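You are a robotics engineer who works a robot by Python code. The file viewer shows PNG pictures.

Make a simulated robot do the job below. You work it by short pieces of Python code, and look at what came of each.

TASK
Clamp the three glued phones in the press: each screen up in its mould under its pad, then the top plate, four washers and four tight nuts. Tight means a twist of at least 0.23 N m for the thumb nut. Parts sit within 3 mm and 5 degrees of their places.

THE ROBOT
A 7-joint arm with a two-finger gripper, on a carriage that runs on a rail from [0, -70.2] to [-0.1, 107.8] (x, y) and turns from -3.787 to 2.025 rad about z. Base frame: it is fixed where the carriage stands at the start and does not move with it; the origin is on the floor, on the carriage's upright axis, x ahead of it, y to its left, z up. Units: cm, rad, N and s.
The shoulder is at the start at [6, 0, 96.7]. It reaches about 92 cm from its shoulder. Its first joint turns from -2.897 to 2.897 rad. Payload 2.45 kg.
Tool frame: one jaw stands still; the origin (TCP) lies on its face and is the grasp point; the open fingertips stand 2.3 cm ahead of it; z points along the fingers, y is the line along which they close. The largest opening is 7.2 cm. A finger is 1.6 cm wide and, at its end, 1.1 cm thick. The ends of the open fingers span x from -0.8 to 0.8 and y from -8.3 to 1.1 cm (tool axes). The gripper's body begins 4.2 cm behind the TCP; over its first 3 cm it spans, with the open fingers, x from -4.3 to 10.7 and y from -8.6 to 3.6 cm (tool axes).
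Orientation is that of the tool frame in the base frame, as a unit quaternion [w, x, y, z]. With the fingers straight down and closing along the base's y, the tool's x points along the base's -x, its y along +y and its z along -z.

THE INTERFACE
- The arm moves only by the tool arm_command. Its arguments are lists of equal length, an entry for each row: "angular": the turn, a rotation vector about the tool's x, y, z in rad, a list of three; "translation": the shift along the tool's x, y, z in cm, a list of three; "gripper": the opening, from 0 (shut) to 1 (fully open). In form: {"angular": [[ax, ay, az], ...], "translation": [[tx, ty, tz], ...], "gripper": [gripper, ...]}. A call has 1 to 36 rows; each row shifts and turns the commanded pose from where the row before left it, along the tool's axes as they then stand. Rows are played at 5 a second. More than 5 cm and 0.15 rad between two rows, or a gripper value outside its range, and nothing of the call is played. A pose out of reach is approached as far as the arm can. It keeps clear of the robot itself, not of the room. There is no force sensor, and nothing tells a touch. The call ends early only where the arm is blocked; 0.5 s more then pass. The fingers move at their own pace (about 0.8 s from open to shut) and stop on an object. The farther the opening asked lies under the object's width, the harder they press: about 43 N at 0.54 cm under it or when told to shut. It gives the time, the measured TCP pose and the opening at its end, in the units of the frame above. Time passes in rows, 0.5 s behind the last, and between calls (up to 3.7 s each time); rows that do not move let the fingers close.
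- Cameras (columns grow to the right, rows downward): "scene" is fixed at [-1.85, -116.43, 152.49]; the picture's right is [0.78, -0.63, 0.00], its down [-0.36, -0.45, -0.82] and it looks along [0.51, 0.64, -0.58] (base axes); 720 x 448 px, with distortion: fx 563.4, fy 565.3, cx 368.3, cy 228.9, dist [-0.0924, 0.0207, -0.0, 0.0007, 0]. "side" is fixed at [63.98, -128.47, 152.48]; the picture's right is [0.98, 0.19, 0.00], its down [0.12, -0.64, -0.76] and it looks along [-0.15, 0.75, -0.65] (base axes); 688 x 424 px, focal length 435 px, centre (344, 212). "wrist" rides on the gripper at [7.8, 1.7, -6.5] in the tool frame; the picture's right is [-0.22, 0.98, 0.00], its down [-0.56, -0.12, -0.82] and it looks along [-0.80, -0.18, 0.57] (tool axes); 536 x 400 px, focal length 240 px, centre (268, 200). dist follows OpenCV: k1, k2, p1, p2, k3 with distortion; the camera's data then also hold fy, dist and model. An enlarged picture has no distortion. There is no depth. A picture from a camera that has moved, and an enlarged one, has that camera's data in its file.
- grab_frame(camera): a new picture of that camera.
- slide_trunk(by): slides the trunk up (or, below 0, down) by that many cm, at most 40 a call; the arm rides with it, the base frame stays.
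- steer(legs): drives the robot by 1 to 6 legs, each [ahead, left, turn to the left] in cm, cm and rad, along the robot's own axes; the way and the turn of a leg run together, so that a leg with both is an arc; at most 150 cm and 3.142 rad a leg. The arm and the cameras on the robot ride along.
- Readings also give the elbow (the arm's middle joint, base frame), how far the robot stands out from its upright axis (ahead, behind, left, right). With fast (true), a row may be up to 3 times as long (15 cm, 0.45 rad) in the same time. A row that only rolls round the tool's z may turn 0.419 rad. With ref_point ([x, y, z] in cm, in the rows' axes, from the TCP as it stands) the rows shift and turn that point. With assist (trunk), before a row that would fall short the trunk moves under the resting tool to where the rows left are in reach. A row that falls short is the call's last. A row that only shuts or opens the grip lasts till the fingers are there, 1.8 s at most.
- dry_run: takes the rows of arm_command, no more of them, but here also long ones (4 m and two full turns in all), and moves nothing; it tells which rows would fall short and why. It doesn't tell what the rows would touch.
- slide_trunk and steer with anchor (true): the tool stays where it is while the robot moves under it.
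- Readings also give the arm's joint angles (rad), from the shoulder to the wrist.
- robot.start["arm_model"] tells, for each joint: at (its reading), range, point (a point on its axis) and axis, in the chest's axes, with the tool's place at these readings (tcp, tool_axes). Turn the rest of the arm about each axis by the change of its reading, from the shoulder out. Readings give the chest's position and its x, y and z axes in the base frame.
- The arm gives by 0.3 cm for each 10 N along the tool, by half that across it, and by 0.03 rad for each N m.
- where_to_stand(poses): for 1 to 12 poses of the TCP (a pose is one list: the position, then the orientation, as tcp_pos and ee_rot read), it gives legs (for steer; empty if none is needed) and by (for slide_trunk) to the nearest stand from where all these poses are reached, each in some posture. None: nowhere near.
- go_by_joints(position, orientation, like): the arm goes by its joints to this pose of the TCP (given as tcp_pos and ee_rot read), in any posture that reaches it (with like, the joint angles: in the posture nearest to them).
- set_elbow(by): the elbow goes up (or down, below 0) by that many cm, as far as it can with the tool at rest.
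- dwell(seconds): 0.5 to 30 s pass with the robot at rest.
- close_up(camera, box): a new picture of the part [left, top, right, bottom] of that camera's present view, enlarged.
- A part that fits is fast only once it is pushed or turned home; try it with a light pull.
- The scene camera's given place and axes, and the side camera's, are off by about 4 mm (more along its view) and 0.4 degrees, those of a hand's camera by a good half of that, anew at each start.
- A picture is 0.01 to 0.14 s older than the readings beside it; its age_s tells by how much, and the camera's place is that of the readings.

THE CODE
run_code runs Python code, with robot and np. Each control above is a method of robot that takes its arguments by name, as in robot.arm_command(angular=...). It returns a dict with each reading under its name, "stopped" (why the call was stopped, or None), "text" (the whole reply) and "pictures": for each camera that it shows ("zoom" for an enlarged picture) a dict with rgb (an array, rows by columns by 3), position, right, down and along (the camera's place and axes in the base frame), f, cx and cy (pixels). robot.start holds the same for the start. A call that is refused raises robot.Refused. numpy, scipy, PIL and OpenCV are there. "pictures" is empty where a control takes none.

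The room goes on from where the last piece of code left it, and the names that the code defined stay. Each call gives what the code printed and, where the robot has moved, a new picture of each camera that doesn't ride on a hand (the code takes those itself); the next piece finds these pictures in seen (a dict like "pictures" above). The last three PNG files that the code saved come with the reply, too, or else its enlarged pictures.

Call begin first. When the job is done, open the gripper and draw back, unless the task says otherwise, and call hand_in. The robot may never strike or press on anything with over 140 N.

Request:
begin()

```text
The code runs in /workdir/runs/start0.
clock: 0.0
tcp_pos: [7.15, -37.22, 107.98]
ee_rot: [0.0, 0.0, 1.0, 0.0]
finger_gap: 7.19
joint angles: [1.471, 0.066, -0.073, 1.963, -0.361, 1.312, -1.915]
elbow: [6.26, -6.45, 136.86]
trunk travel left (down, up): [-45.0, 14.0]
robot x, y, heading: [-0.18, 0.1, 0.001]
stands out: [21.8, 22.8, 128.9, 91.2]
chest position: [0.06, 0.08, 96.71]
chest axes: [[1.0, 0.0, 0.0], [0.0, 1.0, 0.0], [0.0, 0.0, 1.0]]
at 0 s; pictures: scene, side
```

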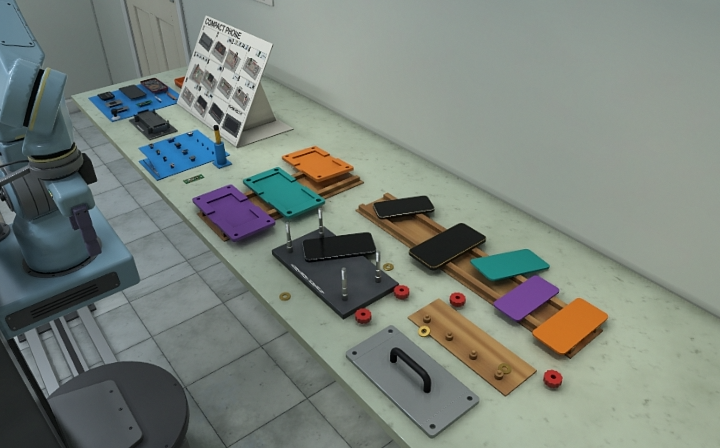

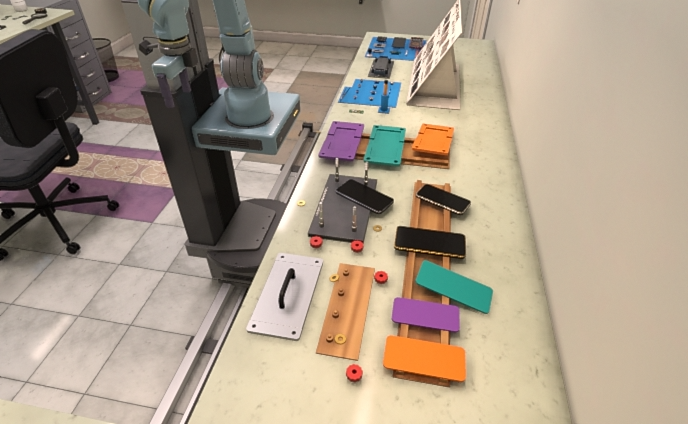

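```python
import json
print({k:(v if k!='pictures' else list(v.keys())) for k,v in robot.start.items() if k!='text'})
from PIL import Image
def save(p,name):
    Image.fromarray(p['rgb']).save(name)
r=robot.close_up(camera='scene',box=[180,130,420,280]); save(r['pictures']['zoom'],'a.png'); print({k:v for k,v in r['pictures']['zoom'].items() if k!='rgb'}, r['pictures']['zoom']['rgb'].shape)
r=robot.close_up(camera='scene',box=[250,190,490,340]); save(r['pictures']['zoom'],'b.png')
r=robot.close_up(camera='scene',box=[160,5,320,150]); save(r['pictures']['zoom'],'c.png')
```

```text
{'stopped': None, 'clock': 0.0, 'tcp_pos': [7.15, -37.22, 107.98], 'ee_rot': [0.0, 0.0, 1.0, 0.0], 'finger_gap': 7.19, 'joint angles': [1.471, 0.066, -0.073, 1.963, -0.361, 1.312, -1.915], 'elbow': [6.26, -6.45, 136.86], 'trunk travel left (down, up)': [-45.0, 14.0], 'robot x, y, heading': [-0.18, 0.1, 0.001], 'stands out': [21.8, 22.8, 128.9, 91.2], 'chest position': [0.06, 0.08, 96.71], 'chest axes': [[1.0, 0.0, 0.0], [0.0, 1.0, 0.0], [0.0, 0.0, 1.0]], 'pictures': ['scene', 'wrist', 'side'], 'arm_model': {'at': [1.47114, 0.06615, -0.07365, 1.9628, -0.36181, 1.31179, -1.91428], 'range': [[-2.86234, 2.86234], [-1.46608, 2.05949], [-2.56563, 2.56563], [0.03491, 2.56563], [-2.86234, 2.86234], [-2.86234, 2.86234], [-3.00197, 3.00197]], 'point': [[6.0, 0.0, -16.84], [6.0, 0.0, 0.0], [6.08, -0.8, 12.15], [6.37, -6.49, 40.25], [6.65, -17.48, 39.1], [7.12, -37.24, 29.35], [7.12, -37.24, 22.35]], 'axis': [[0.0, 0.0, -1.0], [0.995, 0.0996, 0.0], [0.0066, -0.0658, 0.9978], [0.9996, 0.0263, -0.0049], [0.0214, -0.8967, -0.4421], [0.8154, -0.2918, -0.5], [0.0001, -0.0001, -1.0]], 'slides': [False, False, False, False, False, False, False], 'tcp': [7.12, -37.25, 11.19], 'tool_axes': [[-1.0, 0.0002, -0.0001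], [0.0002, 1.0, -0.0001], [0.0001, -0.0001, -1.0]]}}
{'position': array([  -1.85, -116.43,  152.49]), 'right': array([ 0.7775, -0.6289,  0.    ]), 'down': array([-0.3627, -0.4483, -0.817 ]), 'along': array([ 0.5138,  0.6352, -0.5766]), 'f': 1670.7, 'cx': 566.1, 'cy': 296.7, 'age_s': 0.034} (450, 720, 3)
at 0 s; pictures: a.png, b.png, c.png
```

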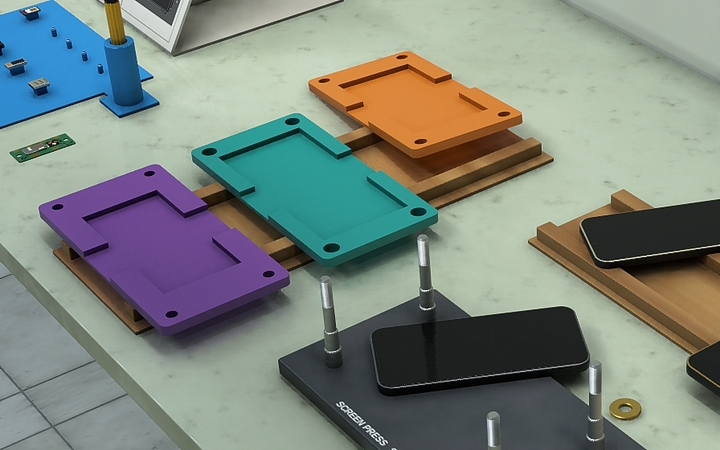

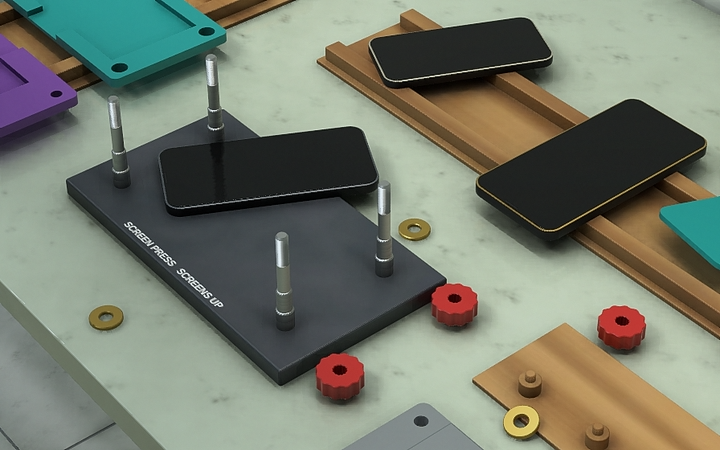

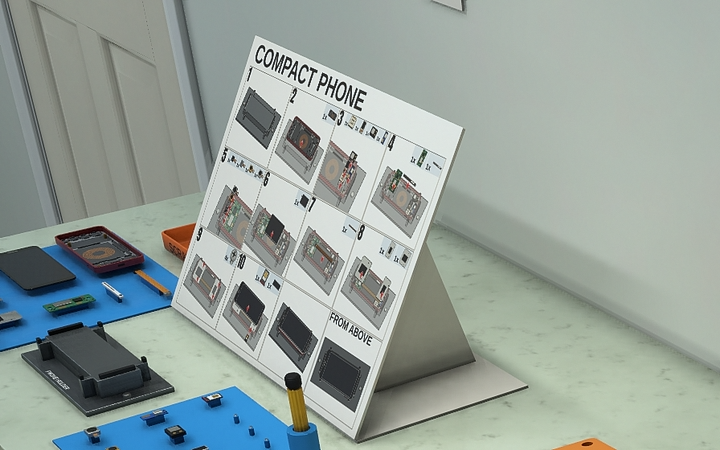

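```python
r=robot.close_up(camera='side',box=[300,110,480,222]); save(r['pictures']['zoom'],'a.png')
r=robot.close_up(camera='side',box=[285,160,485,283]); save(r['pictures']['zoom'],'b.png')
r=robot.close_up(camera='side',box=[240,235,500,395]); save(r['pictures']['zoom'],'c.png')
for k,p in robot.start['pictures'].items(): print(k,{a:b for a,b in p.items() if a!='rgb'})
```

```text
scene {'position': array([  -1.85, -116.43,  152.49]), 'right': array([ 0.7775, -0.6289,  0.    ]), 'down': array([-0.3627, -0.4483, -0.817 ]), 'along': array([ 0.5138,  0.6352, -0.5766]), 'f': 563.4, 'cx': 368.3, 'cy': 228.9, 'fy': 565.3, 'dist': array([-0.0924,  0.0207, -0.    ,  0.0007,  0.    ]), 'model': 'radial', 'age_s': 0.034}
wrist {'position': array([ -0.62, -35.46, 114.37]), 'right': array([2.18e-01, 9.76e-01, 5.00e-04]), 'down': array([ 0.5603, -0.1256,  0.8187]), 'along': array([ 0.7991, -0.1781, -0.5742]), 'f': 240.4, 'cx': 268.0, 'cy': 200.0, 'age_s': 0.017}
side {'position': array([  63.98, -128.47,  152.48]), 'right': array([0.9815, 0.1913, 0.    ]), 'down': array([ 0.1244, -0.6381, -0.7598]), 'along': array([-0.1454,  0.7458, -0.6501]), 'f': 434.7, 'cx': 344.0, 'cy': 212.0, 'age_s': 0.04}
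at 0 s; pictures: a.png, b.png, c.png
```

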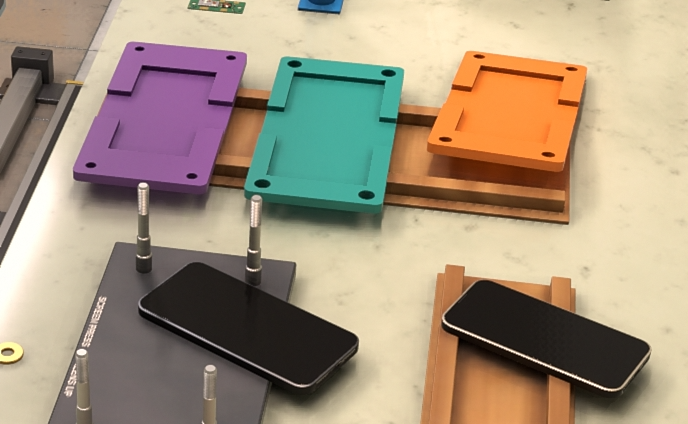

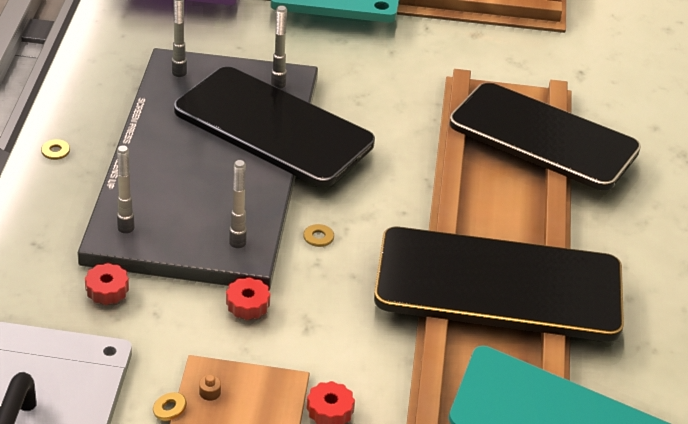

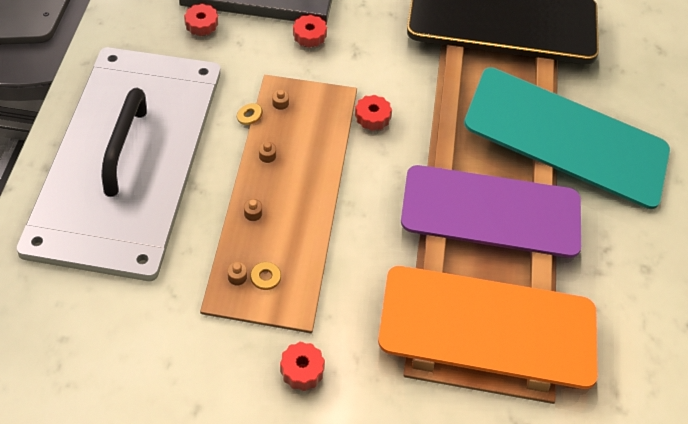

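```python
import cv2, pickle
from scipy.spatial.transform import Rotation as Rot
from PIL import ImageDraw
def ray(p,u,v):
    f=p['f']; fy=p.get('fy',f)
    if 'dist' in p:
        K=np.array([[f,0,p['cx']],[0,fy,p['cy']],[0,0,1]])
        x,y=cv2.undistortPoints(np.array([[[u,v]]],float),K,np.array(p['dist'],float))[0,0]
    else:
        x,y=(u-p['cx'])/f,(v-p['cy'])/fy
    d=x*np.array(p['right'])+y*np.array(p['down'])+np.array(p['along'])
    return np.array(p['position'],float),d/np.linalg.norm(d)
def onz(p,u,v,z):
    o,d=ray(p,u,v); return o+d*(z-o[2])/d[2]
def proj(p,X):
    X=np.atleast_2d(X)-p['position']
    x=X@p['right']; y=X@p['down']; z=X@p['along']; x=x/z; y=y/z
    if 'dist' in p:
        k1,k2,p1,p2,k3=p['dist']; r2=x*x+y*y; s=1+k1*r2+k2*r2**2+k3*r2**3
        x,y=x*s+2*p1*x*y+p2*(r2+2*x*x), y*s+p1*(r2+2*y*y)+2*p2*x*y
    return np.stack([p['cx']+p['f']*x,p['cy']+p.get('fy',p['f'])*y],-1)
def tri(obs):
    A=np.zeros((3,3));b=np.zeros(3);rs=[]
    for p,u,v in obs:
        o,d=ray(p,u,v); M=np.eye(3)-np.outer(d,d); A+=M; b+=M@o; rs.append((o,M))
    X=np.linalg.solve(A,b)
    return X,[round(float(np.linalg.norm(M@(X-o))),3) for o,M in rs]
def zoom(cam,box,name=None):
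    p=robot.close_up(camera=cam,box=[int(b) for b in box])['pictures']['zoom']
    if name: save(p,name)
    return p
np.set_printoptions(precision=3,suppress=True,linewidth=160)
sA=zoom('scene',[180,130,420,280]); sB=zoom('scene',[250,190,490,340])
dA=zoom('side',[300,110,480,222]); dB=zoom('side',[285,160,485,283]); dC=zoom('side',[240,235,500,395])
sC=zoom('scene',[335,235,625,445],'a.png')
for n,a,b in [('post NW',(113,97),None),]: pass
print('postNW top',tri([(sB,113,99),(dA,143,186)]))
print('postNE top',tri([(sB,211,57),(dA,257,198)]))
print('postSW top',tri([(sB,282,235),(dB,123,148)]))
print('postSE top',tri([(sB,384,184),(dB,240,163)]))
print('washer W',tri([(sB,106,316),(dB,55,148)]))
print('washer E',tri([(sB,414,228),(dB,318,234)]))
print('nut',tri([(sB,340,369),(dB,106,278)]))
print('nut',tri([(sB,455,298),(dB,248,293)]))
print('base SW top',tri([(sB,282,372),(dB,78,253)]))
print('base NW top',tri([(sB,67,180),(dB,154,48)]))
print('teal hole',tri([(sA,332,247),(dA,262,183)]),tri([(sA,418,211),(dA,367,195)]),tri([(sA,210,152),(dA,294,64)]),tri([(sA,292,121),(dA,388,73)]))
print('purple hole',tri([(sA,172,314),(dA,91,165)]),tri([(sA,269,274),(dA,192,176)]),tri([(sA,58,207),(dA,139,49)]),tri([(sA,149,173),(dA,230,57)]))
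print('orange hole',tri([(sA,420,141),(dA,444,139)]),tri([(sA,503,114),(dA,548,154)]),tri([(sA,324,80),(dA,479,56)]),tri([(sA,402,56),(dA,571,69)]))
```

```text
postNW top (array([ 43.729, -34.31 ,  88.557]), [0.081, 0.081])
postNE top (array([ 51.761, -34.274,  88.584]), [0.095, 0.095])
postSW top (array([ 43.807, -53.058,  88.7  ]), [0.062, 0.062])
postSE top (array([ 51.799, -53.022,  88.654]), [0.077, 0.077])
washer W (array([ 36.117, -44.278,  80.425]), [0.06, 0.06])
washer E (array([ 57.048, -50.053,  80.53 ]), [0.12, 0.12])
nut (array([ 43.733, -58.689,  81.911]), [0.084, 0.084])
nut (array([ 53.376, -58.262,  81.92 ]), [0.093, 0.093])
base SW top (array([ 41.13 , -56.313,  81.508]), [0.049, 0.049])
base NW top (array([ 41.016, -31.508,  81.421]), [0.034, 0.034])
teal hole (array([ 50.681, -23.366,  82.594]), [0.099, 0.099]) (array([ 58.717, -23.195,  82.477]), [0.15, 0.15]) (array([50.61 , -4.749, 82.487]), [0.078, 0.078]) (array([58.585, -4.612, 82.484]), [0.136, 0.136])
purple hole (array([ 37.232, -23.254,  82.433]), [0.057, 0.057]) (array([ 45.221, -23.279,  82.456]), [0.072, 0.072]) (array([37.148, -4.695, 82.436]), [0.058, 0.058]) (array([45.087, -4.658, 82.511]), [0.076, 0.076])
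orange hole (array([ 63.918, -16.116,  83.716]), [0.156, 0.156]) (array([ 71.928, -16.827,  83.757]), [0.151, 0.151]) (array([66.004,  2.293, 81.102]), [0.14, 0.14]) (array([73.892,  1.292, 81.314]), [0.207, 0.207])
at 0 s; pictures: a.png
```

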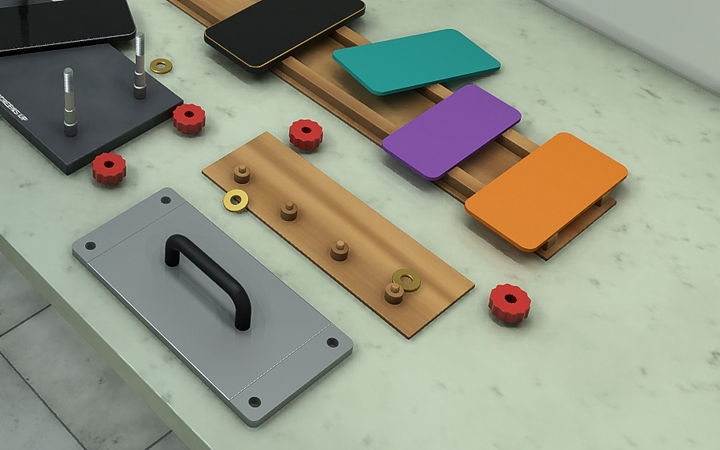

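```python
save(robot.start['pictures']['wrist'],'a.png')
zoom('side',[110,0,250,120],'b.png')
zoom('scene',[0,120,180,280],'c.png')
```

```text
at 0 s; pictures: a.png, b.png, c.png
```

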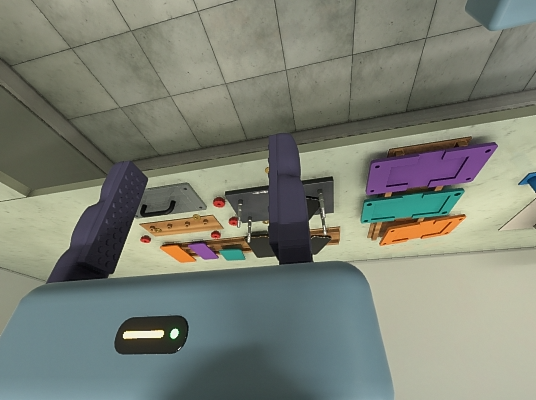

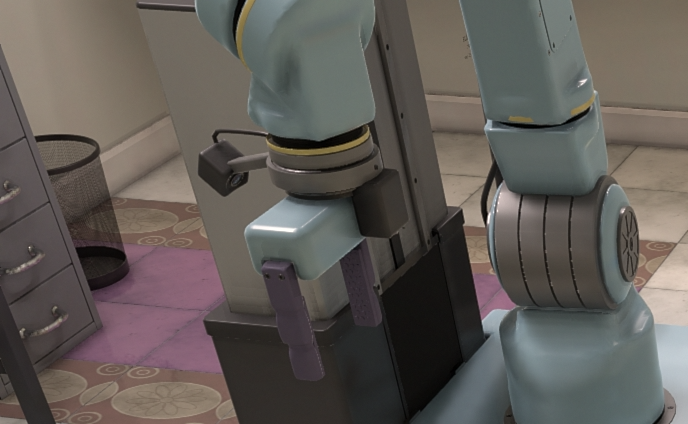

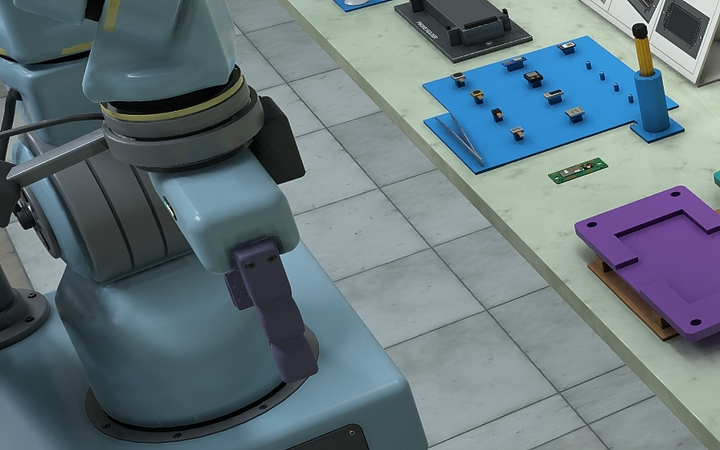

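```python
def ortho(p,x0,x1,y0,y1,z,res=30,grid=1,name=None):
    # picture: right = +x, up = +y
    xs=np.arange(x0,x1,1/res); ys=np.arange(y1,y0,-1/res)
    X,Y=np.meshgrid(xs,ys); P=np.stack([X.ravel(),Y.ravel(),np.full(X.size,z)],-1)
    uv=proj(p,P).reshape(X.shape+(2,)).astype(np.float32)
    im=cv2.remap(p['rgb'],uv[...,0],uv[...,1],cv2.INTER_CUBIC)
    I=Image.fromarray(im)
    if grid:
        d=ImageDraw.Draw(I,'RGBA')
        for x in np.arange(np.ceil(x0/grid)*grid,x1,grid):
            u=(x-x0)*res; d.line([(u,0),(u,I.size[1])],fill=(255,255,255,60)); d.text((u+2,2),'%g'%x,fill=(255,255,0,255))
        for y in np.arange(np.ceil(y0/grid)*grid,y1,grid):
            v=(y1-y)*res; d.line([(0,v),(I.size[0],v)],fill=(255,255,255,60)); d.text((2,v+2),'%g'%y,fill=(255,255,0,255))
    if name: I.save(name)
    return I
ortho(dA,34,78,-27,5,82.5,res=24,grid=2,name='a.png')
ortho(dB,38,82,-62,-28,82.5,res=24,grid=2,name='b.png')
ortho(dC,34,84,-92,-56,82.0,res=22,grid=2,name='c.png')
```

```text
at 0 s; pictures: a.png, b.png, c.png
```

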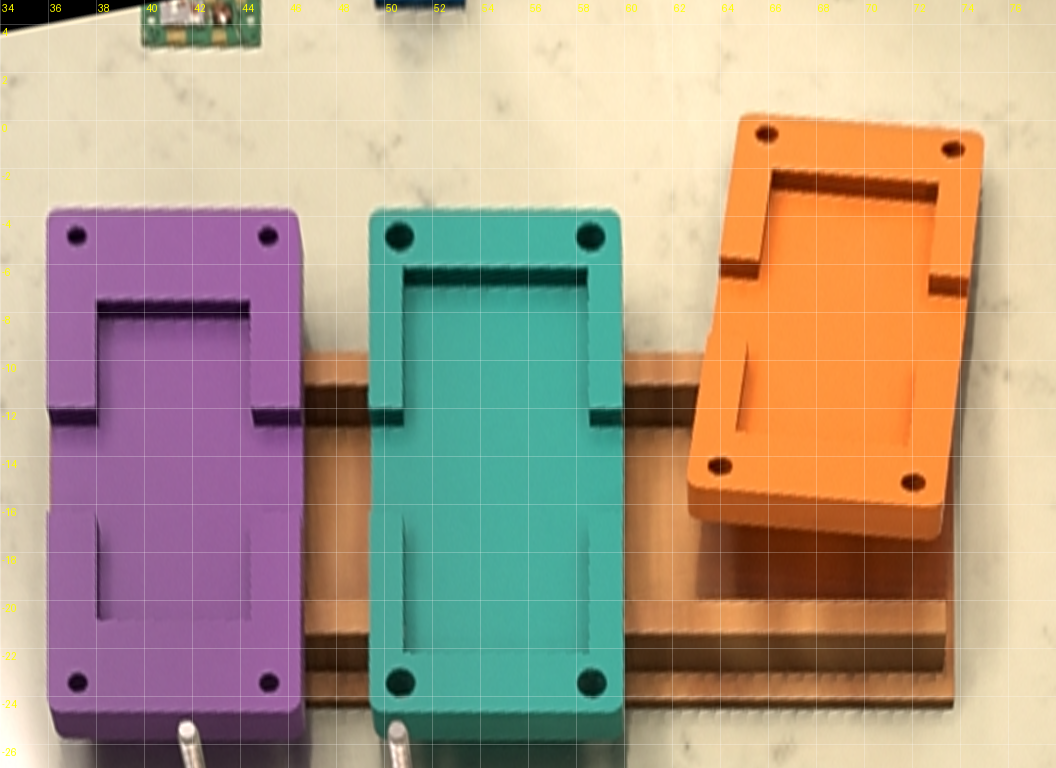

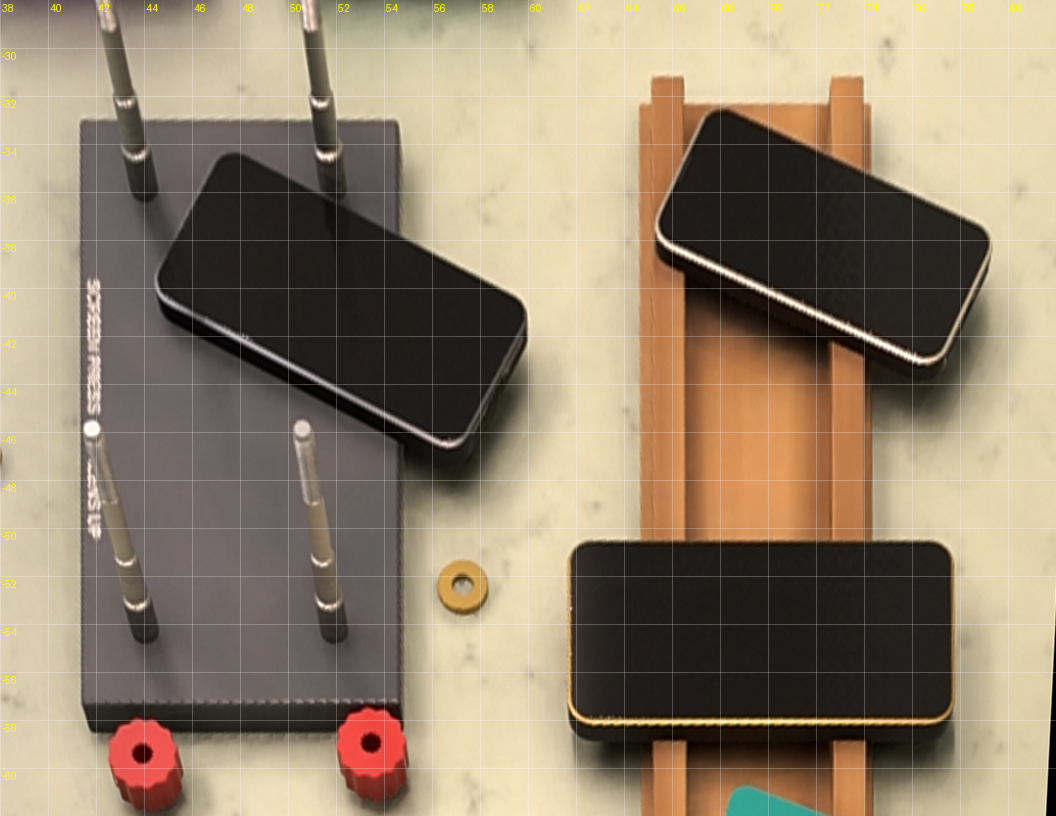

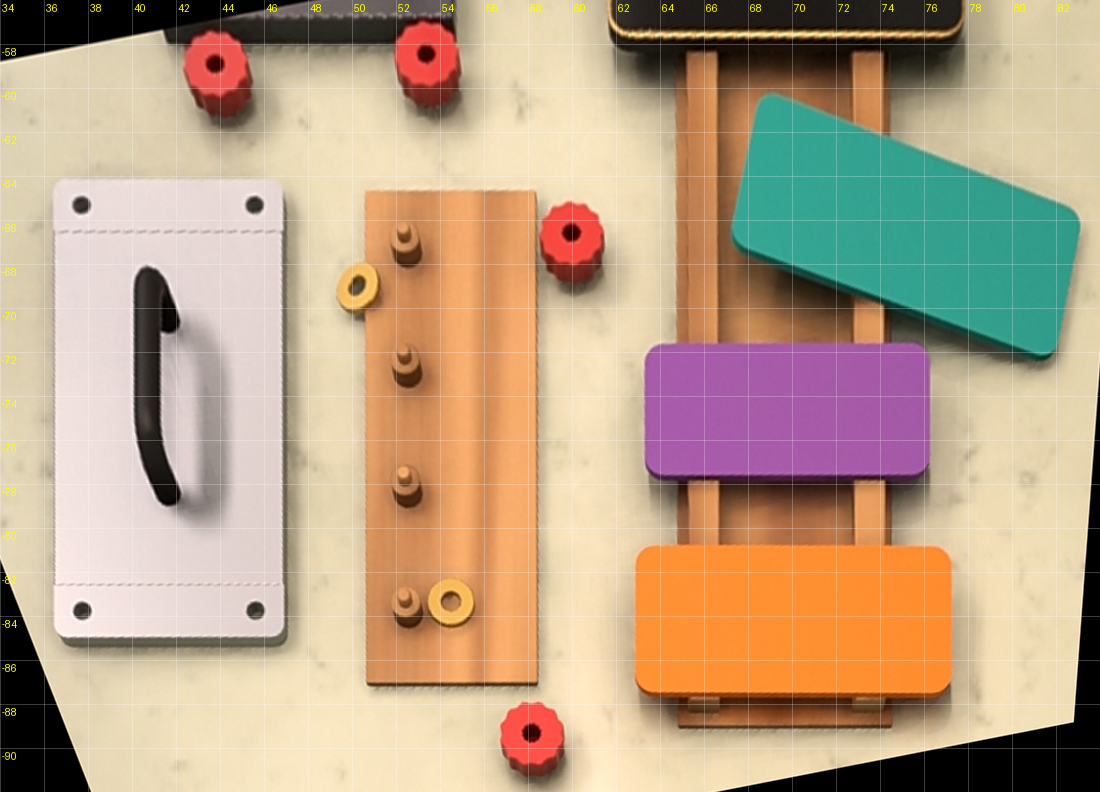

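```python
def q2R(q): return Rot.from_quat([q[1],q[2],q[3],q[0]]).as_matrix()
def R2q(R):
    q=Rot.from_matrix(R).as_quat(); return [float(q[3]),float(q[0]),float(q[1]),float(q[2])]
def Rz(a): return Rot.from_rotvec([0,0,np.radians(a)]).as_matrix()
def Rx(a): return Rot.from_rotvec([np.radians(a),0,0]).as_matrix()
def Ry(a): return Rot.from_rotvec([0,np.radians(a),0]).as_matrix()
R0=np.diag([-1.,1,-1])
class S: pass
st=S(); st.p=np.array(robot.start['tcp_pos'],float); st.R=q2R(robot.start['ee_rot']); st.g=1.0; st.last=robot.start
def mk_rows(wps,p=None,R=None,g=None,step=3.0,astep=0.13):
    p=st.p.copy() if p is None else p; R=st.R.copy() if R is None else R; g=st.g if g is None else g
    A=[];T=[];G=[];poses=[]
    for w in wps:
        p1=p if w[0] is None else np.array(w[0],float); R1=R if w[1] is None else w[1]
        g1=g if len(w)<3 or w[2] is None else w[2]
        s=w[3] if len(w)>3 else step
        rv=Rot.from_matrix(R.T@R1).as_rotvec()
        n=max(1,int(np.ceil(max(np.linalg.norm(p1-p)/s,np.linalg.norm(rv)/astep)-1e-9)))
        d=(p1-p)/n
        for i in range(n):
            T.append((R.T@d).tolist()); A.append((rv/n).tolist()); G.append(float(g1))
            p=p+d; R=R@Rot.from_rotvec(rv/n).as_matrix(); poses.append((p,R,g1))
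        g=g1
    return A,T,G,poses
def meas(r=None):
    r=r or st.last
    return np.array(r['tcp_pos'],float),q2R(r['ee_rot'])
def report(r):
    p,R=meas(r); e=Rot.from_matrix(R@st.R.T).as_rotvec()
    print('t=%.0f tcp'%r['clock'],p,'err',p-st.p,'rot err',e,'gap',r['finger_gap'],'q',np.round(r['joint angles'],2),'stop',r['stopped'])
def dry(wps,**k):
    A,T,G,poses=mk_rows(wps,step=k.get('step',8),astep=k.get('astep',0.3))
    r=robot.dry_run(angular=A,translation=T,gripper=G); print(r['text']); return r
def move(wps,step=3.0,astep=0.13,quiet=False):
    A,T,G,poses=mk_rows(wps,step=step,astep=astep)
    for i in range(0,len(A),36):
        r=robot.arm_command(angular=A[i:i+36],translation=T[i:i+36],gripper=G[i:i+36])
        st.p,st.R,st.g=poses[min(i+36,len(A))-1]; st.last=r
        if r['stopped']:
            print('STOPPED',r['text']); report(r); st.p,st.R=meas(r); raise RuntimeError('stopped')
    if not quiet: report(r)
    return r
def go(p=None,R=None,g=None,**k): return move([(p,R,g)],**k)
def sync(r):
    st.last=r; st.p,st.R=meas(r); report(r)
dry([([30,-25,110],R0),([40,0,110],R0)])
```

```text
every row is in reach
at 0 s; pictures: scene, side
```

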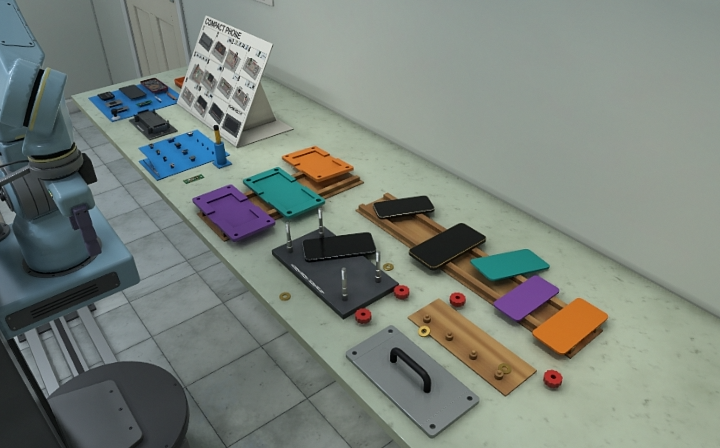

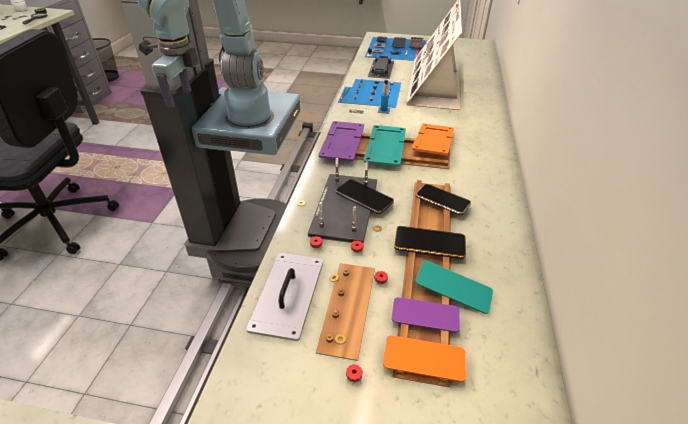

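```python
ref={'scene':[],'side':[]}
for u in range(180,620,100):
    for v in range(135,440,62):
        ref['scene'].append(zoom('scene',[u,v,min(u+120,720),min(v+75,448)]))
for u in range(240,490,95):
    for v in range(110,390,58):
        ref['side'].append(zoom('side',[u,v,u+114,min(v+70,424)]))
print(len(ref['scene']),len(ref['side']),ref['scene'][0]['f'],ref['side'][0]['f'])
move([([30,-25,110],R0),([40,0,110],R0)])
r=robot.steer(legs=[[0,-40,0]]); sync(r); print(r['text'])
w=robot.grab_frame(camera='wrist')['pictures']['wrist']; save(w,'a.png')
```

```text
25 15 3312.9 2623.3
t=4 tcp [ 39.89   0.05 109.86] err [-0.11  0.05 -0.14] rot err [-0.002  0.     0.   ] gap 7.19 q [ 0.67 -0.04  0.65  2.01 -0.37  1.37 -0.42] stop None
t=7 tcp [ 40.02 -40.83 109.94] err [0. 0. 0.] rot err [0. 0. 0.] gap 7.19 q [ 0.67 -0.04  0.65  2.01 -0.37  1.37 -0.42] stop None
clock: 6.8
tcp_pos: [40.02, -40.83, 109.94]
ee_rot: [0.0, 0.001, 1.0, 0.0]
finger_gap: 7.19
joint angles: [0.67, -0.035, 0.653, 2.007, -0.367, 1.374, -0.415]
elbow: [8.73, -40.32, 137.3]
trunk travel left (down, up): [-45.0, 14.0]
robot x, y, heading: [0.02, -41.05, -0.003]
stands out: [45.8, 22.8, 169.7, 50.3]
chest position: [0.1, -40.85, 96.73]
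chest axes: [[1.0, -0.003, 0.0002], [0.003, 1.0, 0.0001], [-0.0002, -0.0001, 1.0]]
at 7 s; pictures: scene, side, a.png
```

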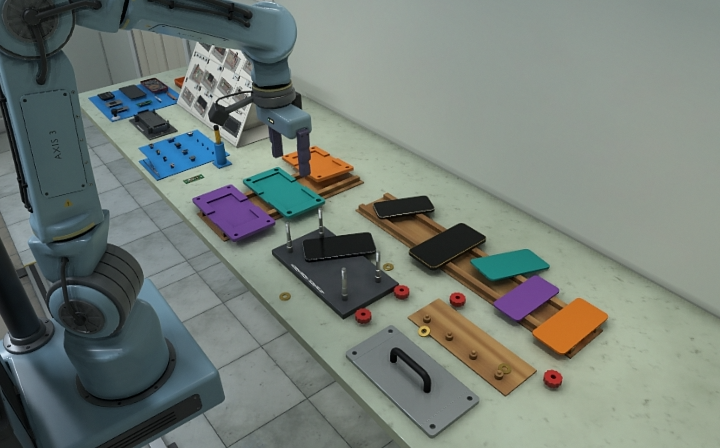

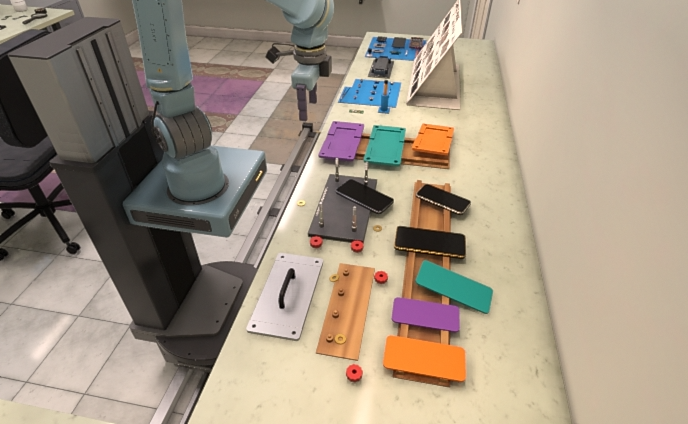

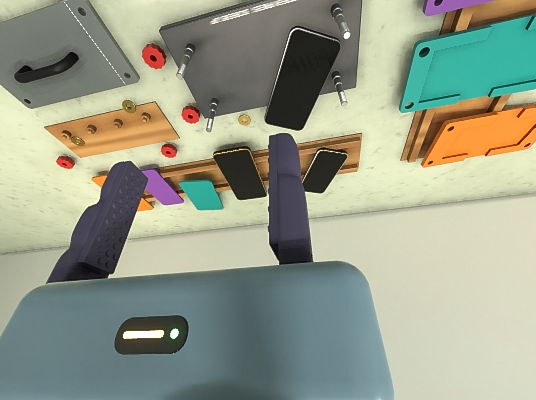

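```python
from scipy import ndimage as ndi, optimize as opt
def wrist(): return robot.grab_frame(camera='wrist')['pictures']['wrist']
FULL={'scene':robot.start['pictures']['scene'],'side':robot.start['pictures']['side']}
SZ={'scene':(720,448),'side':(688,424),'wrist':(536,400)}
def zoom_at(cam,X,mag=6,name=None,full=None):
    full=full or FULL.get(cam) or wrist()
    u,v=proj(full,X)[0]; W,H=SZ[cam]; w,h=W/mag,H/mag
    l=int(np.clip(u-w/2,0,W-w)); t=int(np.clip(v-h/2,0,H-h))
    return zoom(cam,[l,t,l+int(round(w)),t+int(round(h))],name)
def samp(p,P,img=None):
    uv=proj(p,P.reshape(-1,3)); img=p['rgb'].astype(np.float32) if img is None else img
    out=np.stack([ndi.map_coordinates(img[...,c],[uv[:,1],uv[:,0]],order=1,mode='nearest') for c in range(3)],-1)
    return out.reshape(P.shape[:-1]+(3,))
def find_circle(p,X,r,search=0.6,sign=1,Rp=np.eye(3),dbg=None):
    # circle of radius r in the plane through X; sign=+1: darker inside; 0: any colour edge
    res=0.02; n=int((r+search+0.2)/res); a=np.arange(-n,n+1)*res
    A,B=np.meshgrid(a,a); P=X+A[...,None]*Rp[:,0]+B[...,None]*Rp[:,1]
    im=samp(p,P); im=ndi.gaussian_filter(im,(1,1,0))
    th=np.linspace(0,2*np.pi,72,endpoint=False); c,s=np.cos(th),np.sin(th)
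    g=np.log(im.mean(-1)+10)
    def S_(x,y,rr,I=g): return ndi.map_coordinates(I,[(y+rr*s)/res+n,(x+rr*c)/res+n],order=1,mode='nearest')
    def edge(x,y,rr,d=0.05):
        if sign: return sign*(S_(x,y,rr+d)-S_(x,y,rr-d))
        return np.sqrt(sum((S_(x,y,rr+d,im[...,k])-S_(x,y,rr-d,im[...,k]))**2 for k in range(3)))/150
    best=(-9,0,0)
    for x in np.arange(-search,search+.01,0.05):
        for y in np.arange(-search,search+.01,0.05):
            e=edge(x,y,r,0.07); sc=np.mean(np.tanh(e*4))
            if sc>best[0]: best=(sc,x,y)
    sc,x,y=best; rr=r
    for it in range(2):
        ds=np.arange(-0.1,0.101,0.01); E=np.array([edge(x,y,rr+d,0.025) for d in ds]); k=E.argmax(0); wgt=np.clip(E.max(0),0,None)
        px=x+(rr+ds[k])*c; py=y+(rr+ds[k])*s; wgt=np.minimum(wgt/(np.median(wgt)+1e-6),1)
        sol=opt.least_squares(lambda z:wgt*(np.hypot(px-z[0],py-z[1])-z[2]),[x,y,rr],loss='soft_l1',f_scale=0.01)
        x,y,rr=sol.x
    rms=float(np.median(np.abs(sol.fun)))
    if dbg is not None:
        I=np.ascontiguousarray(np.clip(im,0,255).astype(np.uint8)); cv2.circle(I,(int(round((x/res+n)*16)),int(round((y/res+n)*16))),int(rr/res*16),(255,255,0),1,shift=4); dbg.append(cv2.resize(I[::-1],(120,120)))
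    return X+x*Rp[:,0]+y*Rp[:,1],rr,sc,rms
def mosaic(L,name,n=8):
    L=L+[np.zeros_like(L[0])]*((-len(L))%n)
    Image.fromarray(np.vstack([np.hstack(L[i:i+n]) for i in range(0,len(L),n)])).save(name)
F={'t1':([50.68,-23.37,82.5],.6),'t2':([58.72,-23.2,82.5],.6),'t3':([50.61,-4.75,82.5],.6),'t4':([58.59,-4.61,82.5],.6),
   'p1':([37.23,-23.25,82.45],.4),'p2':([45.22,-23.28,82.45],.4),'p3':([37.15,-4.7,82.45],.4),'p4':([45.09,-4.66,82.45],.4)}
for n,a,b in [('h1',(91,246),(112,58)),('h2',(166,200),(203,71)),('h3',(254,402),(37,241)),('h4',(333,342),(142,259)),
              ('n1',(109,164),(201,15)),('n2',(189,114),(309,26)),('n3',(305,130),(373,107)),('n4',(510,299),(302,361))]:
    X,e=tri([(sC,*a),(dC,*b)]); print(n,X,e); F[n]=(X.tolist(),.38)
def inside(p,X,m=10):
    X=np.array(X)
    if (X-p['position'])@p['along']<1: return False
    u,v=proj(p,X)[0]; H,W=p['rgb'].shape[:2]; return m<u<W-m and m<v<H-m
OBS=[]; dbg=[]
for cam in ['scene','side']:
    for n,(X,r) in F.items():
        c=[p for p in ref[cam] if inside(p,X,40)]
        if not c: print('none',cam,n); continue
        p=c[0]; Y,rr,sc,rms=find_circle(p,np.array(X),r,search=0.4,dbg=dbg)
        OBS.append(dict(cam=cam,n=n,pos=np.array(p['position']),d=(Y-p['position'])/np.linalg.norm(Y-p['position']),rr=rr,sc=sc,rms=rms))
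        print(cam,n,Y,round(rr,3),round(sc,2),round(rms,3))
mosaic(dbg,'a.png')
```

```text
h1 [ 37.309 -64.385  81.017] [0.028, 0.028]
h2 [ 45.3   -64.378  81.067] [0.051, 0.051]
h3 [ 37.363 -83.044  80.953] [0.039, 0.039]
h4 [ 45.383 -83.14   81.132] [0.058, 0.058]
n1 [ 43.749 -58.648  81.871] [0.052, 0.052]
n2 [ 53.3   -58.273  81.995] [0.073, 0.073]
n3 [ 59.926 -66.331  81.947] [0.083, 0.083]
n4 [ 58.148 -89.261  82.039] [0.035, 0.035]
scene t1 [ 50.729 -23.111  82.5  ] 0.619 1.0 0.007
scene t2 [ 58.783 -23.05   82.5  ] 0.62 1.0 0.008
scene t3 [50.647 -4.487 82.5  ] 0.611 1.0 0.009
scene t4 [58.666 -4.422 82.5  ] 0.61 1.0 0.01
scene p1 [ 37.22  -23.163  82.45 ] 0.416 1.0 0.009
scene p2 [ 45.245 -23.091  82.45 ] 0.418 1.0 0.001
scene p3 [37.161 -4.54  82.45 ] 0.412 1.0 0.009
scene p4 [45.174 -4.459 82.45 ] 0.407 1.0 0.01
scene h1 [ 37.307 -64.29   81.017] 0.435 0.97 0.0
scene h2 [ 45.307 -64.291  81.067] 0.432 0.96 0.001
scene h3 [ 37.415 -83.03   80.953] 0.436 0.97 0.0
scene h4 [ 45.357 -83.087  81.132] 0.436 0.95 0.0
scene n1 [ 43.75  -58.605  81.871] 0.407 1.0 0.009
scene n2 [ 53.337 -58.196  81.995] 0.401 1.0 0.011
scene n3 [ 60.07  -66.296  81.947] 0.404 1.0 0.009
scene n4 [ 58.228 -89.23   82.039] 0.406 1.0 0.009
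side t1 [ 50.695 -23.418  82.5  ] 0.584 1.0 0.011
side t2 [ 58.661 -23.42   82.5  ] 0.589 1.0 0.01
side t3 [50.654 -4.836 82.5  ] 0.569 1.0 0.015
side t4 [58.615 -4.845 82.5  ] 0.568 1.0 0.021
side p1 [ 37.218 -23.339  82.45 ] 0.378 1.0 0.018
side p2 [ 45.197 -23.344  82.45 ] 0.379 1.0 0.009
side p3 [37.194 -4.749 82.45 ] 0.35 1.0 0.02
side p4 [45.169 -4.753 82.45 ] 0.358 1.0 0.027
side h1 [ 37.349 -64.441  81.017] 0.409 1.0 0.001
side h2 [ 45.34  -64.479  81.067] 0.41 1.0 0.001
side h3 [ 37.359 -83.096  80.953] 0.413 1.0 0.001
side h4 [ 45.397 -83.197  81.132] 0.418 1.0 0.0
side n1 [ 43.761 -58.784  81.871] 0.393 1.0 0.009
side n2 [ 53.385 -58.459  81.995] 0.386 1.0 0.009
side n3 [ 59.979 -66.527  81.947] 0.392 1.0 0.009
side n4 [ 58.174 -89.353  82.039] 0.403 1.0 0.009
at 7 s; pictures: a.png
```

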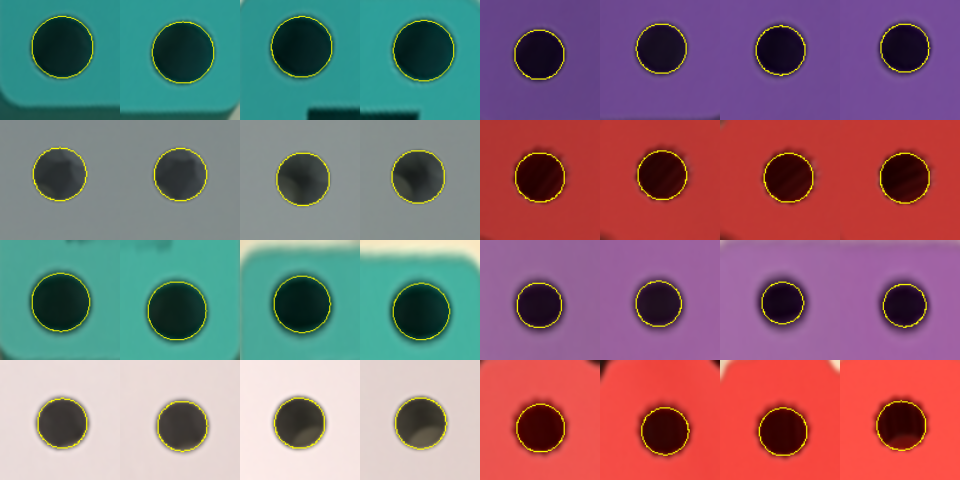

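```python
CAMP=np.array([7.8,1.7,-6.5])
WO=[]; WPOSE=[]
def hand_mask_ok(w,X):
    u,v=proj(w,X)[0]
    if not(12<u<524 and 12<v<250): return False
    if 255<u<325 and v>120: return False
    if 35<u<160 and v>148: return False
    return True
def collect(dbg):
    w=wrist(); k=len(WPOSE); WPOSE.append(dict(w=w,r=st.last,p=st.p.copy(),R=st.R.copy()))
    for n,(X,r) in F.items():
        X=np.array(X)
        if not inside(w,X) or not hand_mask_ok(w,X): continue
        d=X-w['position']; 
        if -d[2]/np.linalg.norm(d)<0.5: continue
        p=zoom_at('wrist',X,full=w)
        Y,rr,sc,rms=find_circle(p,X,r+.02,search=0.8,dbg=dbg)
        WO.append(dict(k=k,n=n,pos=np.array(p['position']),d=(Y-p['position'])/np.linalg.norm(Y-p['position']),rr=rr,sc=sc,rms=rms))
        print(k,n,Y-X,round(rr,3),round(sc,2),round(rms,3))
dbg=[]
for p,R in [([42,-25,100],R0@Ry(0)),([42,-12,102],R0@Ry(20)),([46,-20,100],Rz(70)@R0@Ry(15)),([46,-10,100],Rz(-80)@R0@Ry(15))]:
    dry([(p,R)]); go(p,R); collect(dbg)
mosaic(dbg,'a.png'); save(WPOSE[1]['w'],'b.png')
```

```text
every row is in reach
t=9 tcp [ 42.08 -25.14  99.88] err [ 0.08 -0.14 -0.12] rot err [ 0.     0.    -0.002] gap 7.19 q [ 0.25  0.27  0.79  2.06 -0.53  1.06  0.39] stop None
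0 t1 [-0.716  0.432  0.   ] 0.61 0.32 0.01
0 t3 [-0.786  0.872  0.   ] 0.615 0.28 0.035
0 t4 [-0.229 -0.828  0.   ] 0.578 0.45 0.022
0 p2 [0.485 0.891 0.   ] 0.431 0.89 0.0
every row is in reach
t=10 tcp [ 41.95 -12.12 101.94] err [-0.05 -0.12 -0.06] rot err [-0.004 -0.003  0.001] gap 7.19 q [-0.06  0.56  0.81  1.64 -0.63  1.6   0.41] stop None
1 t1 [0.771 0.544 0.   ] 0.606 0.33 0.019
1 t2 [0.446 0.4   0.   ] 0.597 0.39 0.015
1 t3 [0.665 0.893 0.   ] 0.612 0.17 0.037
1 t4 [-0.291 -0.8    0.   ] 0.631 0.39 0.016
1 p1 [-0.2    0.218  0.   ] 0.448 0.3 0.023
1 p2 [0.68 0.77 0.  ] 0.364 0.33 0.018
1 p3 [0.594 0.975 0.   ] 0.379 0.26 0.012
1 p4 [0.265 0.585 0.   ] 0.372 0.19 0.025
every row is in reach
t=13 tcp [ 45.97 -20.02  99.84] err [-0.03 -0.02 -0.16] rot err [-0.004 -0.005  0.002] gap 7.19 q [ 0.1   0.57  0.94  1.76 -1.05  1.6  -0.66] stop None
2 t1 [0.311 0.319 0.   ] 0.603 0.2 0.01
2 t2 [0.781 0.516 0.   ] 0.657 0.42 0.002
2 p2 [0.52  0.878 0.   ] 0.307 0.27 0.011
2 p3 [0.456 0.816 0.   ] 0.419 0.3 0.025
2 p4 [0.312 0.848 0.   ] 0.343 0.32 0.022
every row is in reach
t=17 tcp [ 46.09 -10.12  99.86] err [ 0.09 -0.12 -0.14] rot err [-0.001 -0.001 -0.007] gap 7.19 q [-0.2   0.44  0.51  1.76 -0.24  1.01  1.76] stop None
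3 t2 [0.422 0.761 0.   ] 0.627 0.78 0.0
3 p1 [0.635 0.694 0.   ] 0.425 0.79 0.001
at 17 s; pictures: scene, side, a.png, b.png
```

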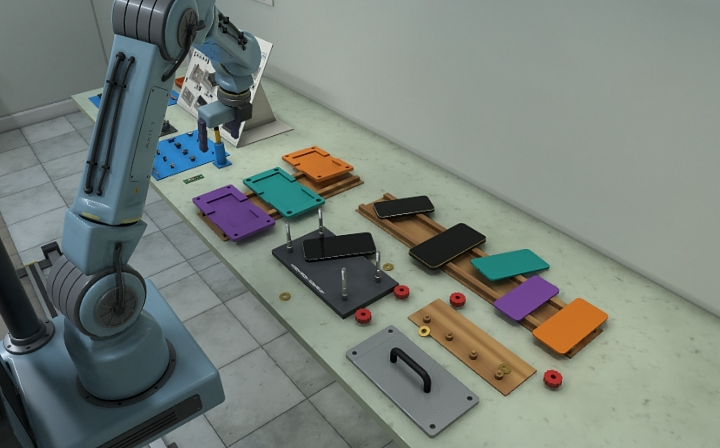

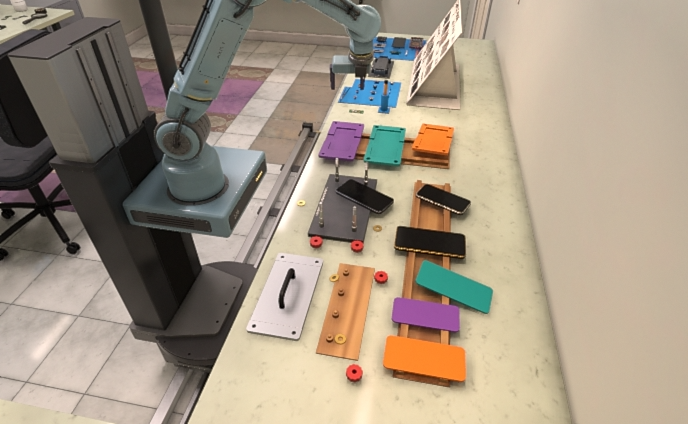

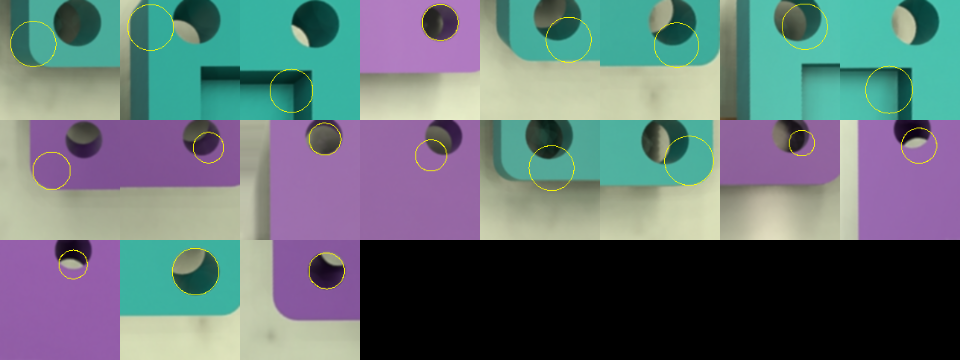

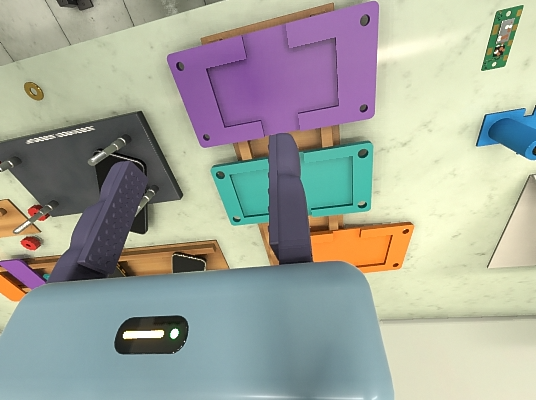

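```python
WO=[]; WPOSE=[]
OFF=np.array([0.5,0.85,0])
def collect(dbg):
    w=wrist(); k=len(WPOSE); WPOSE.append(dict(w=w,r=st.last,p=st.p.copy(),R=st.R.copy()))
    for n,(X,r) in F.items():
        X=np.array(X)+OFF
        if not inside(w,X) or not hand_mask_ok(w,X): continue
        d=X-w['position']; 
        if -d[2]/np.linalg.norm(d)<0.5: continue
        p=zoom_at('wrist',X,full=w)
        Y,rr,sc,rms=find_circle(p,X,r+.02,search=0.7,sign=0,dbg=dbg)
        WO.append(dict(k=k,n=n,pos=np.array(p['position']),d=(Y-p['position'])/np.linalg.norm(Y-p['position']),rr=rr,sc=sc,rms=rms))
        print(k,n,Y-X,round(rr,3),round(sc,2),round(rms,3))
dbg=[]
collect(dbg)
for p,R in [([48,-16,104],Rz(-80)@R0@Ry(25)),([42,-12,102],R0@Ry(20)),([46,-16,102],Rz(70)@R0@Ry(25)),([40,-35,104],R0@Ry(15)),([44,-58,98],R0@Ry(15)),([42,-72,100],R0@Ry(25)),([48,-68,100],Rz(-80)@R0@Ry(20)),([48,-72,100],Rz(60)@R0@Ry(25))]:
    go(p,R); collect(dbg)
mosaic(dbg,'a.png',10); save(WPOSE[5]['w'],'b.png')
```

```text
0 t2 [-0.08  -0.085  0.   ] 0.633 0.99 0.0
0 p1 [ 0.139 -0.151  0.   ] 0.434 0.98 0.0
t=18 tcp [ 48.03 -16.05 104.2 ] err [ 0.03 -0.05  0.2 ] rot err [ 0.    -0.002 -0.001] gap 7.19 q [ 0.1   0.39  0.64  1.78 -0.06  1.08  1.46] stop None
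1 t2 [0.053 0.017 0.   ] 0.635 0.99 0.0
1 p1 [0.201 0.018 0.   ] 0.436 0.95 0.0
t=21 tcp [ 42.2  -12.03 102.  ] err [ 0.2  -0.03  0.  ] rot err [-0.001 -0.001  0.004] gap 7.19 q [-0.02  0.59  0.87  1.64 -0.66  1.61  0.43] stop None
2 t1 [0.036 0.272 0.   ] 0.633 1.0 0.0
2 t2 [-0.093  0.149  0.   ] 0.634 0.99 0.001
2 t3 [0.036 0.305 0.   ] 0.635 1.0 0.0
2 t4 [-0.022  0.193  0.   ] 0.635 0.99 0.0
2 p1 [0.105 0.06  0.   ] 0.438 0.99 0.0
2 p2 [0.062 0.133 0.   ] 0.437 1.0 0.0
2 p3 [0.103 0.212 0.   ] 0.439 0.99 0.0
2 p4 [0.119 0.204 0.   ] 0.438 1.0 0.0
t=24 tcp [ 46.09 -15.97 101.88] err [ 0.09  0.03 -0.12] rot err [-0.002 -0.005 -0.002] gap 7.19 q [-0.09  0.65  0.9   1.57 -1.25  1.98 -0.77] stop None
3 t1 [-0.269  0.382  0.   ] 0.634 1.0 0.0
3 t2 [-0.383  0.228  0.   ] 0.633 1.0 0.0
3 t4 [-0.283  0.264  0.   ] 0.634 1.0 0.001
3 p2 [-0.26   0.275  0.   ] 0.438 0.97 0.001
3 p3 [-0.167  0.365  0.   ] 0.437 0.97 0.0
3 p4 [-0.155  0.331  0.   ] 0.437 0.97 0.0
t=26 tcp [ 39.81 -34.93 103.88] err [-0.19  0.07 -0.12] rot err [-0.002 -0.003 -0.002] gap 7.19 q [ 0.62  0.22  0.91  2.01 -0.54  1.48 -0.08] stop None
4 t1 [-0.128  0.089  0.   ] 0.634 1.0 0.0
4 t2 [-0.237 -0.055  0.   ] 0.636 0.99 0.001
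4 p1 [-0.09  -0.056  0.   ] 0.438 1.0 0.0
4 p2 [-0.112  0.001  0.   ] 0.437 1.0 0.0
4 h1 [-0.026  0.205  0.   ] 0.437 0.8 0.002
4 n1 [-0.111  0.139  0.   ] 0.415 1.0 0.009
4 n2 [-0.22  0.36  0.  ] 0.41 1.0 0.009
t=29 tcp [ 43.88 -58.14  97.97] err [-0.12 -0.14 -0.03] rot err [-0.002 -0.001  0.   ] gap 7.19 q [ 0.91  0.45  0.7   1.88 -0.78  1.41 -0.44] stop None
5 h1 [ 0.067 -0.095  0.   ] 0.436 1.0 0.0
5 h2 [-0.014 -0.064  0.   ] 0.435 1.0 0.0
5 h3 [ 0.07  -0.112  0.   ] 0.438 0.96 0.001
5 h4 [-0.065  0.192  0.   ] 0.433 0.98 0.001
5 n1 [-0.001 -0.172  0.   ] 0.431 0.98 0.008
5 n3 [-0.145 -0.095  0.   ] 0.413 1.0 0.009
t=30 tcp [ 41.92 -72.14  99.94] err [-0.08 -0.14 -0.06] rot err [-0.001 -0.003 -0.004] gap 7.19 q [ 0.98  0.58  0.54  1.58 -1.03  1.78 -0.86] stop None
6 h1 [-0.057 -0.175  0.   ] 0.436 1.0 0.0
6 h2 [-0.147 -0.165  0.   ] 0.435 1.0 0.0
6 h3 [-0.038 -0.135  0.   ] 0.435 1.0 0.0
6 h4 [-0.188  0.075  0.   ] 0.433 1.0 0.0
6 n1 [-0.149 -0.253  0.   ] 0.442 0.99 0.011
6 n2 [-0.239 -0.215  0.   ] 0.415 1.0 0.009
6 n3 [-0.306 -0.208  0.   ] 0.414 1.0 0.009
6 n4 [-0.406  0.227  0.   ] 0.409 1.0 0.009
t=33 tcp [ 47.92 -68.16  99.87] err [-0.08 -0.16 -0.13] rot err [-0.005 -0.001  0.001] gap 7.19 q [ 0.91  0.57  0.39  1.54 -0.41  1.55  0.36] stop None
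7 h1 [-0.014 -0.199  0.   ] 0.435 1.0 0.0
7 h2 [-0.09  -0.186  0.   ] 0.434 1.0 0.0
7 h3 [-0.03  -0.126  0.   ] 0.434 0.99 0.0
7 n3 [-0.221 -0.235  0.   ] 0.427 1.0 0.01
7 n4 [-0.307  0.24   0.   ] 0.409 1.0 0.009
t=37 tcp [ 48.02 -72.07  99.84] err [ 0.02 -0.07 -0.16] rot err [-0.002  0.003  0.005] gap 7.19 q [ 0.94  0.58  0.68  1.65 -1.27  1.5  -1.46] stop None
8 h1 [-0.12  -0.076  0.   ] 0.437 1.0 0.0
8 h2 [-0.188 -0.076  0.   ] 0.434 1.0 0.0
8 n1 [-0.197 -0.171  0.   ] 0.422 0.99 0.009
8 n3 [-0.316 -0.121  0.   ] 0.418 1.0 0.009
8 n4 [-0.348  0.251  0.   ] 0.415 1.0 0.009
at 37 s; pictures: scene, side, a.png, b.png
```

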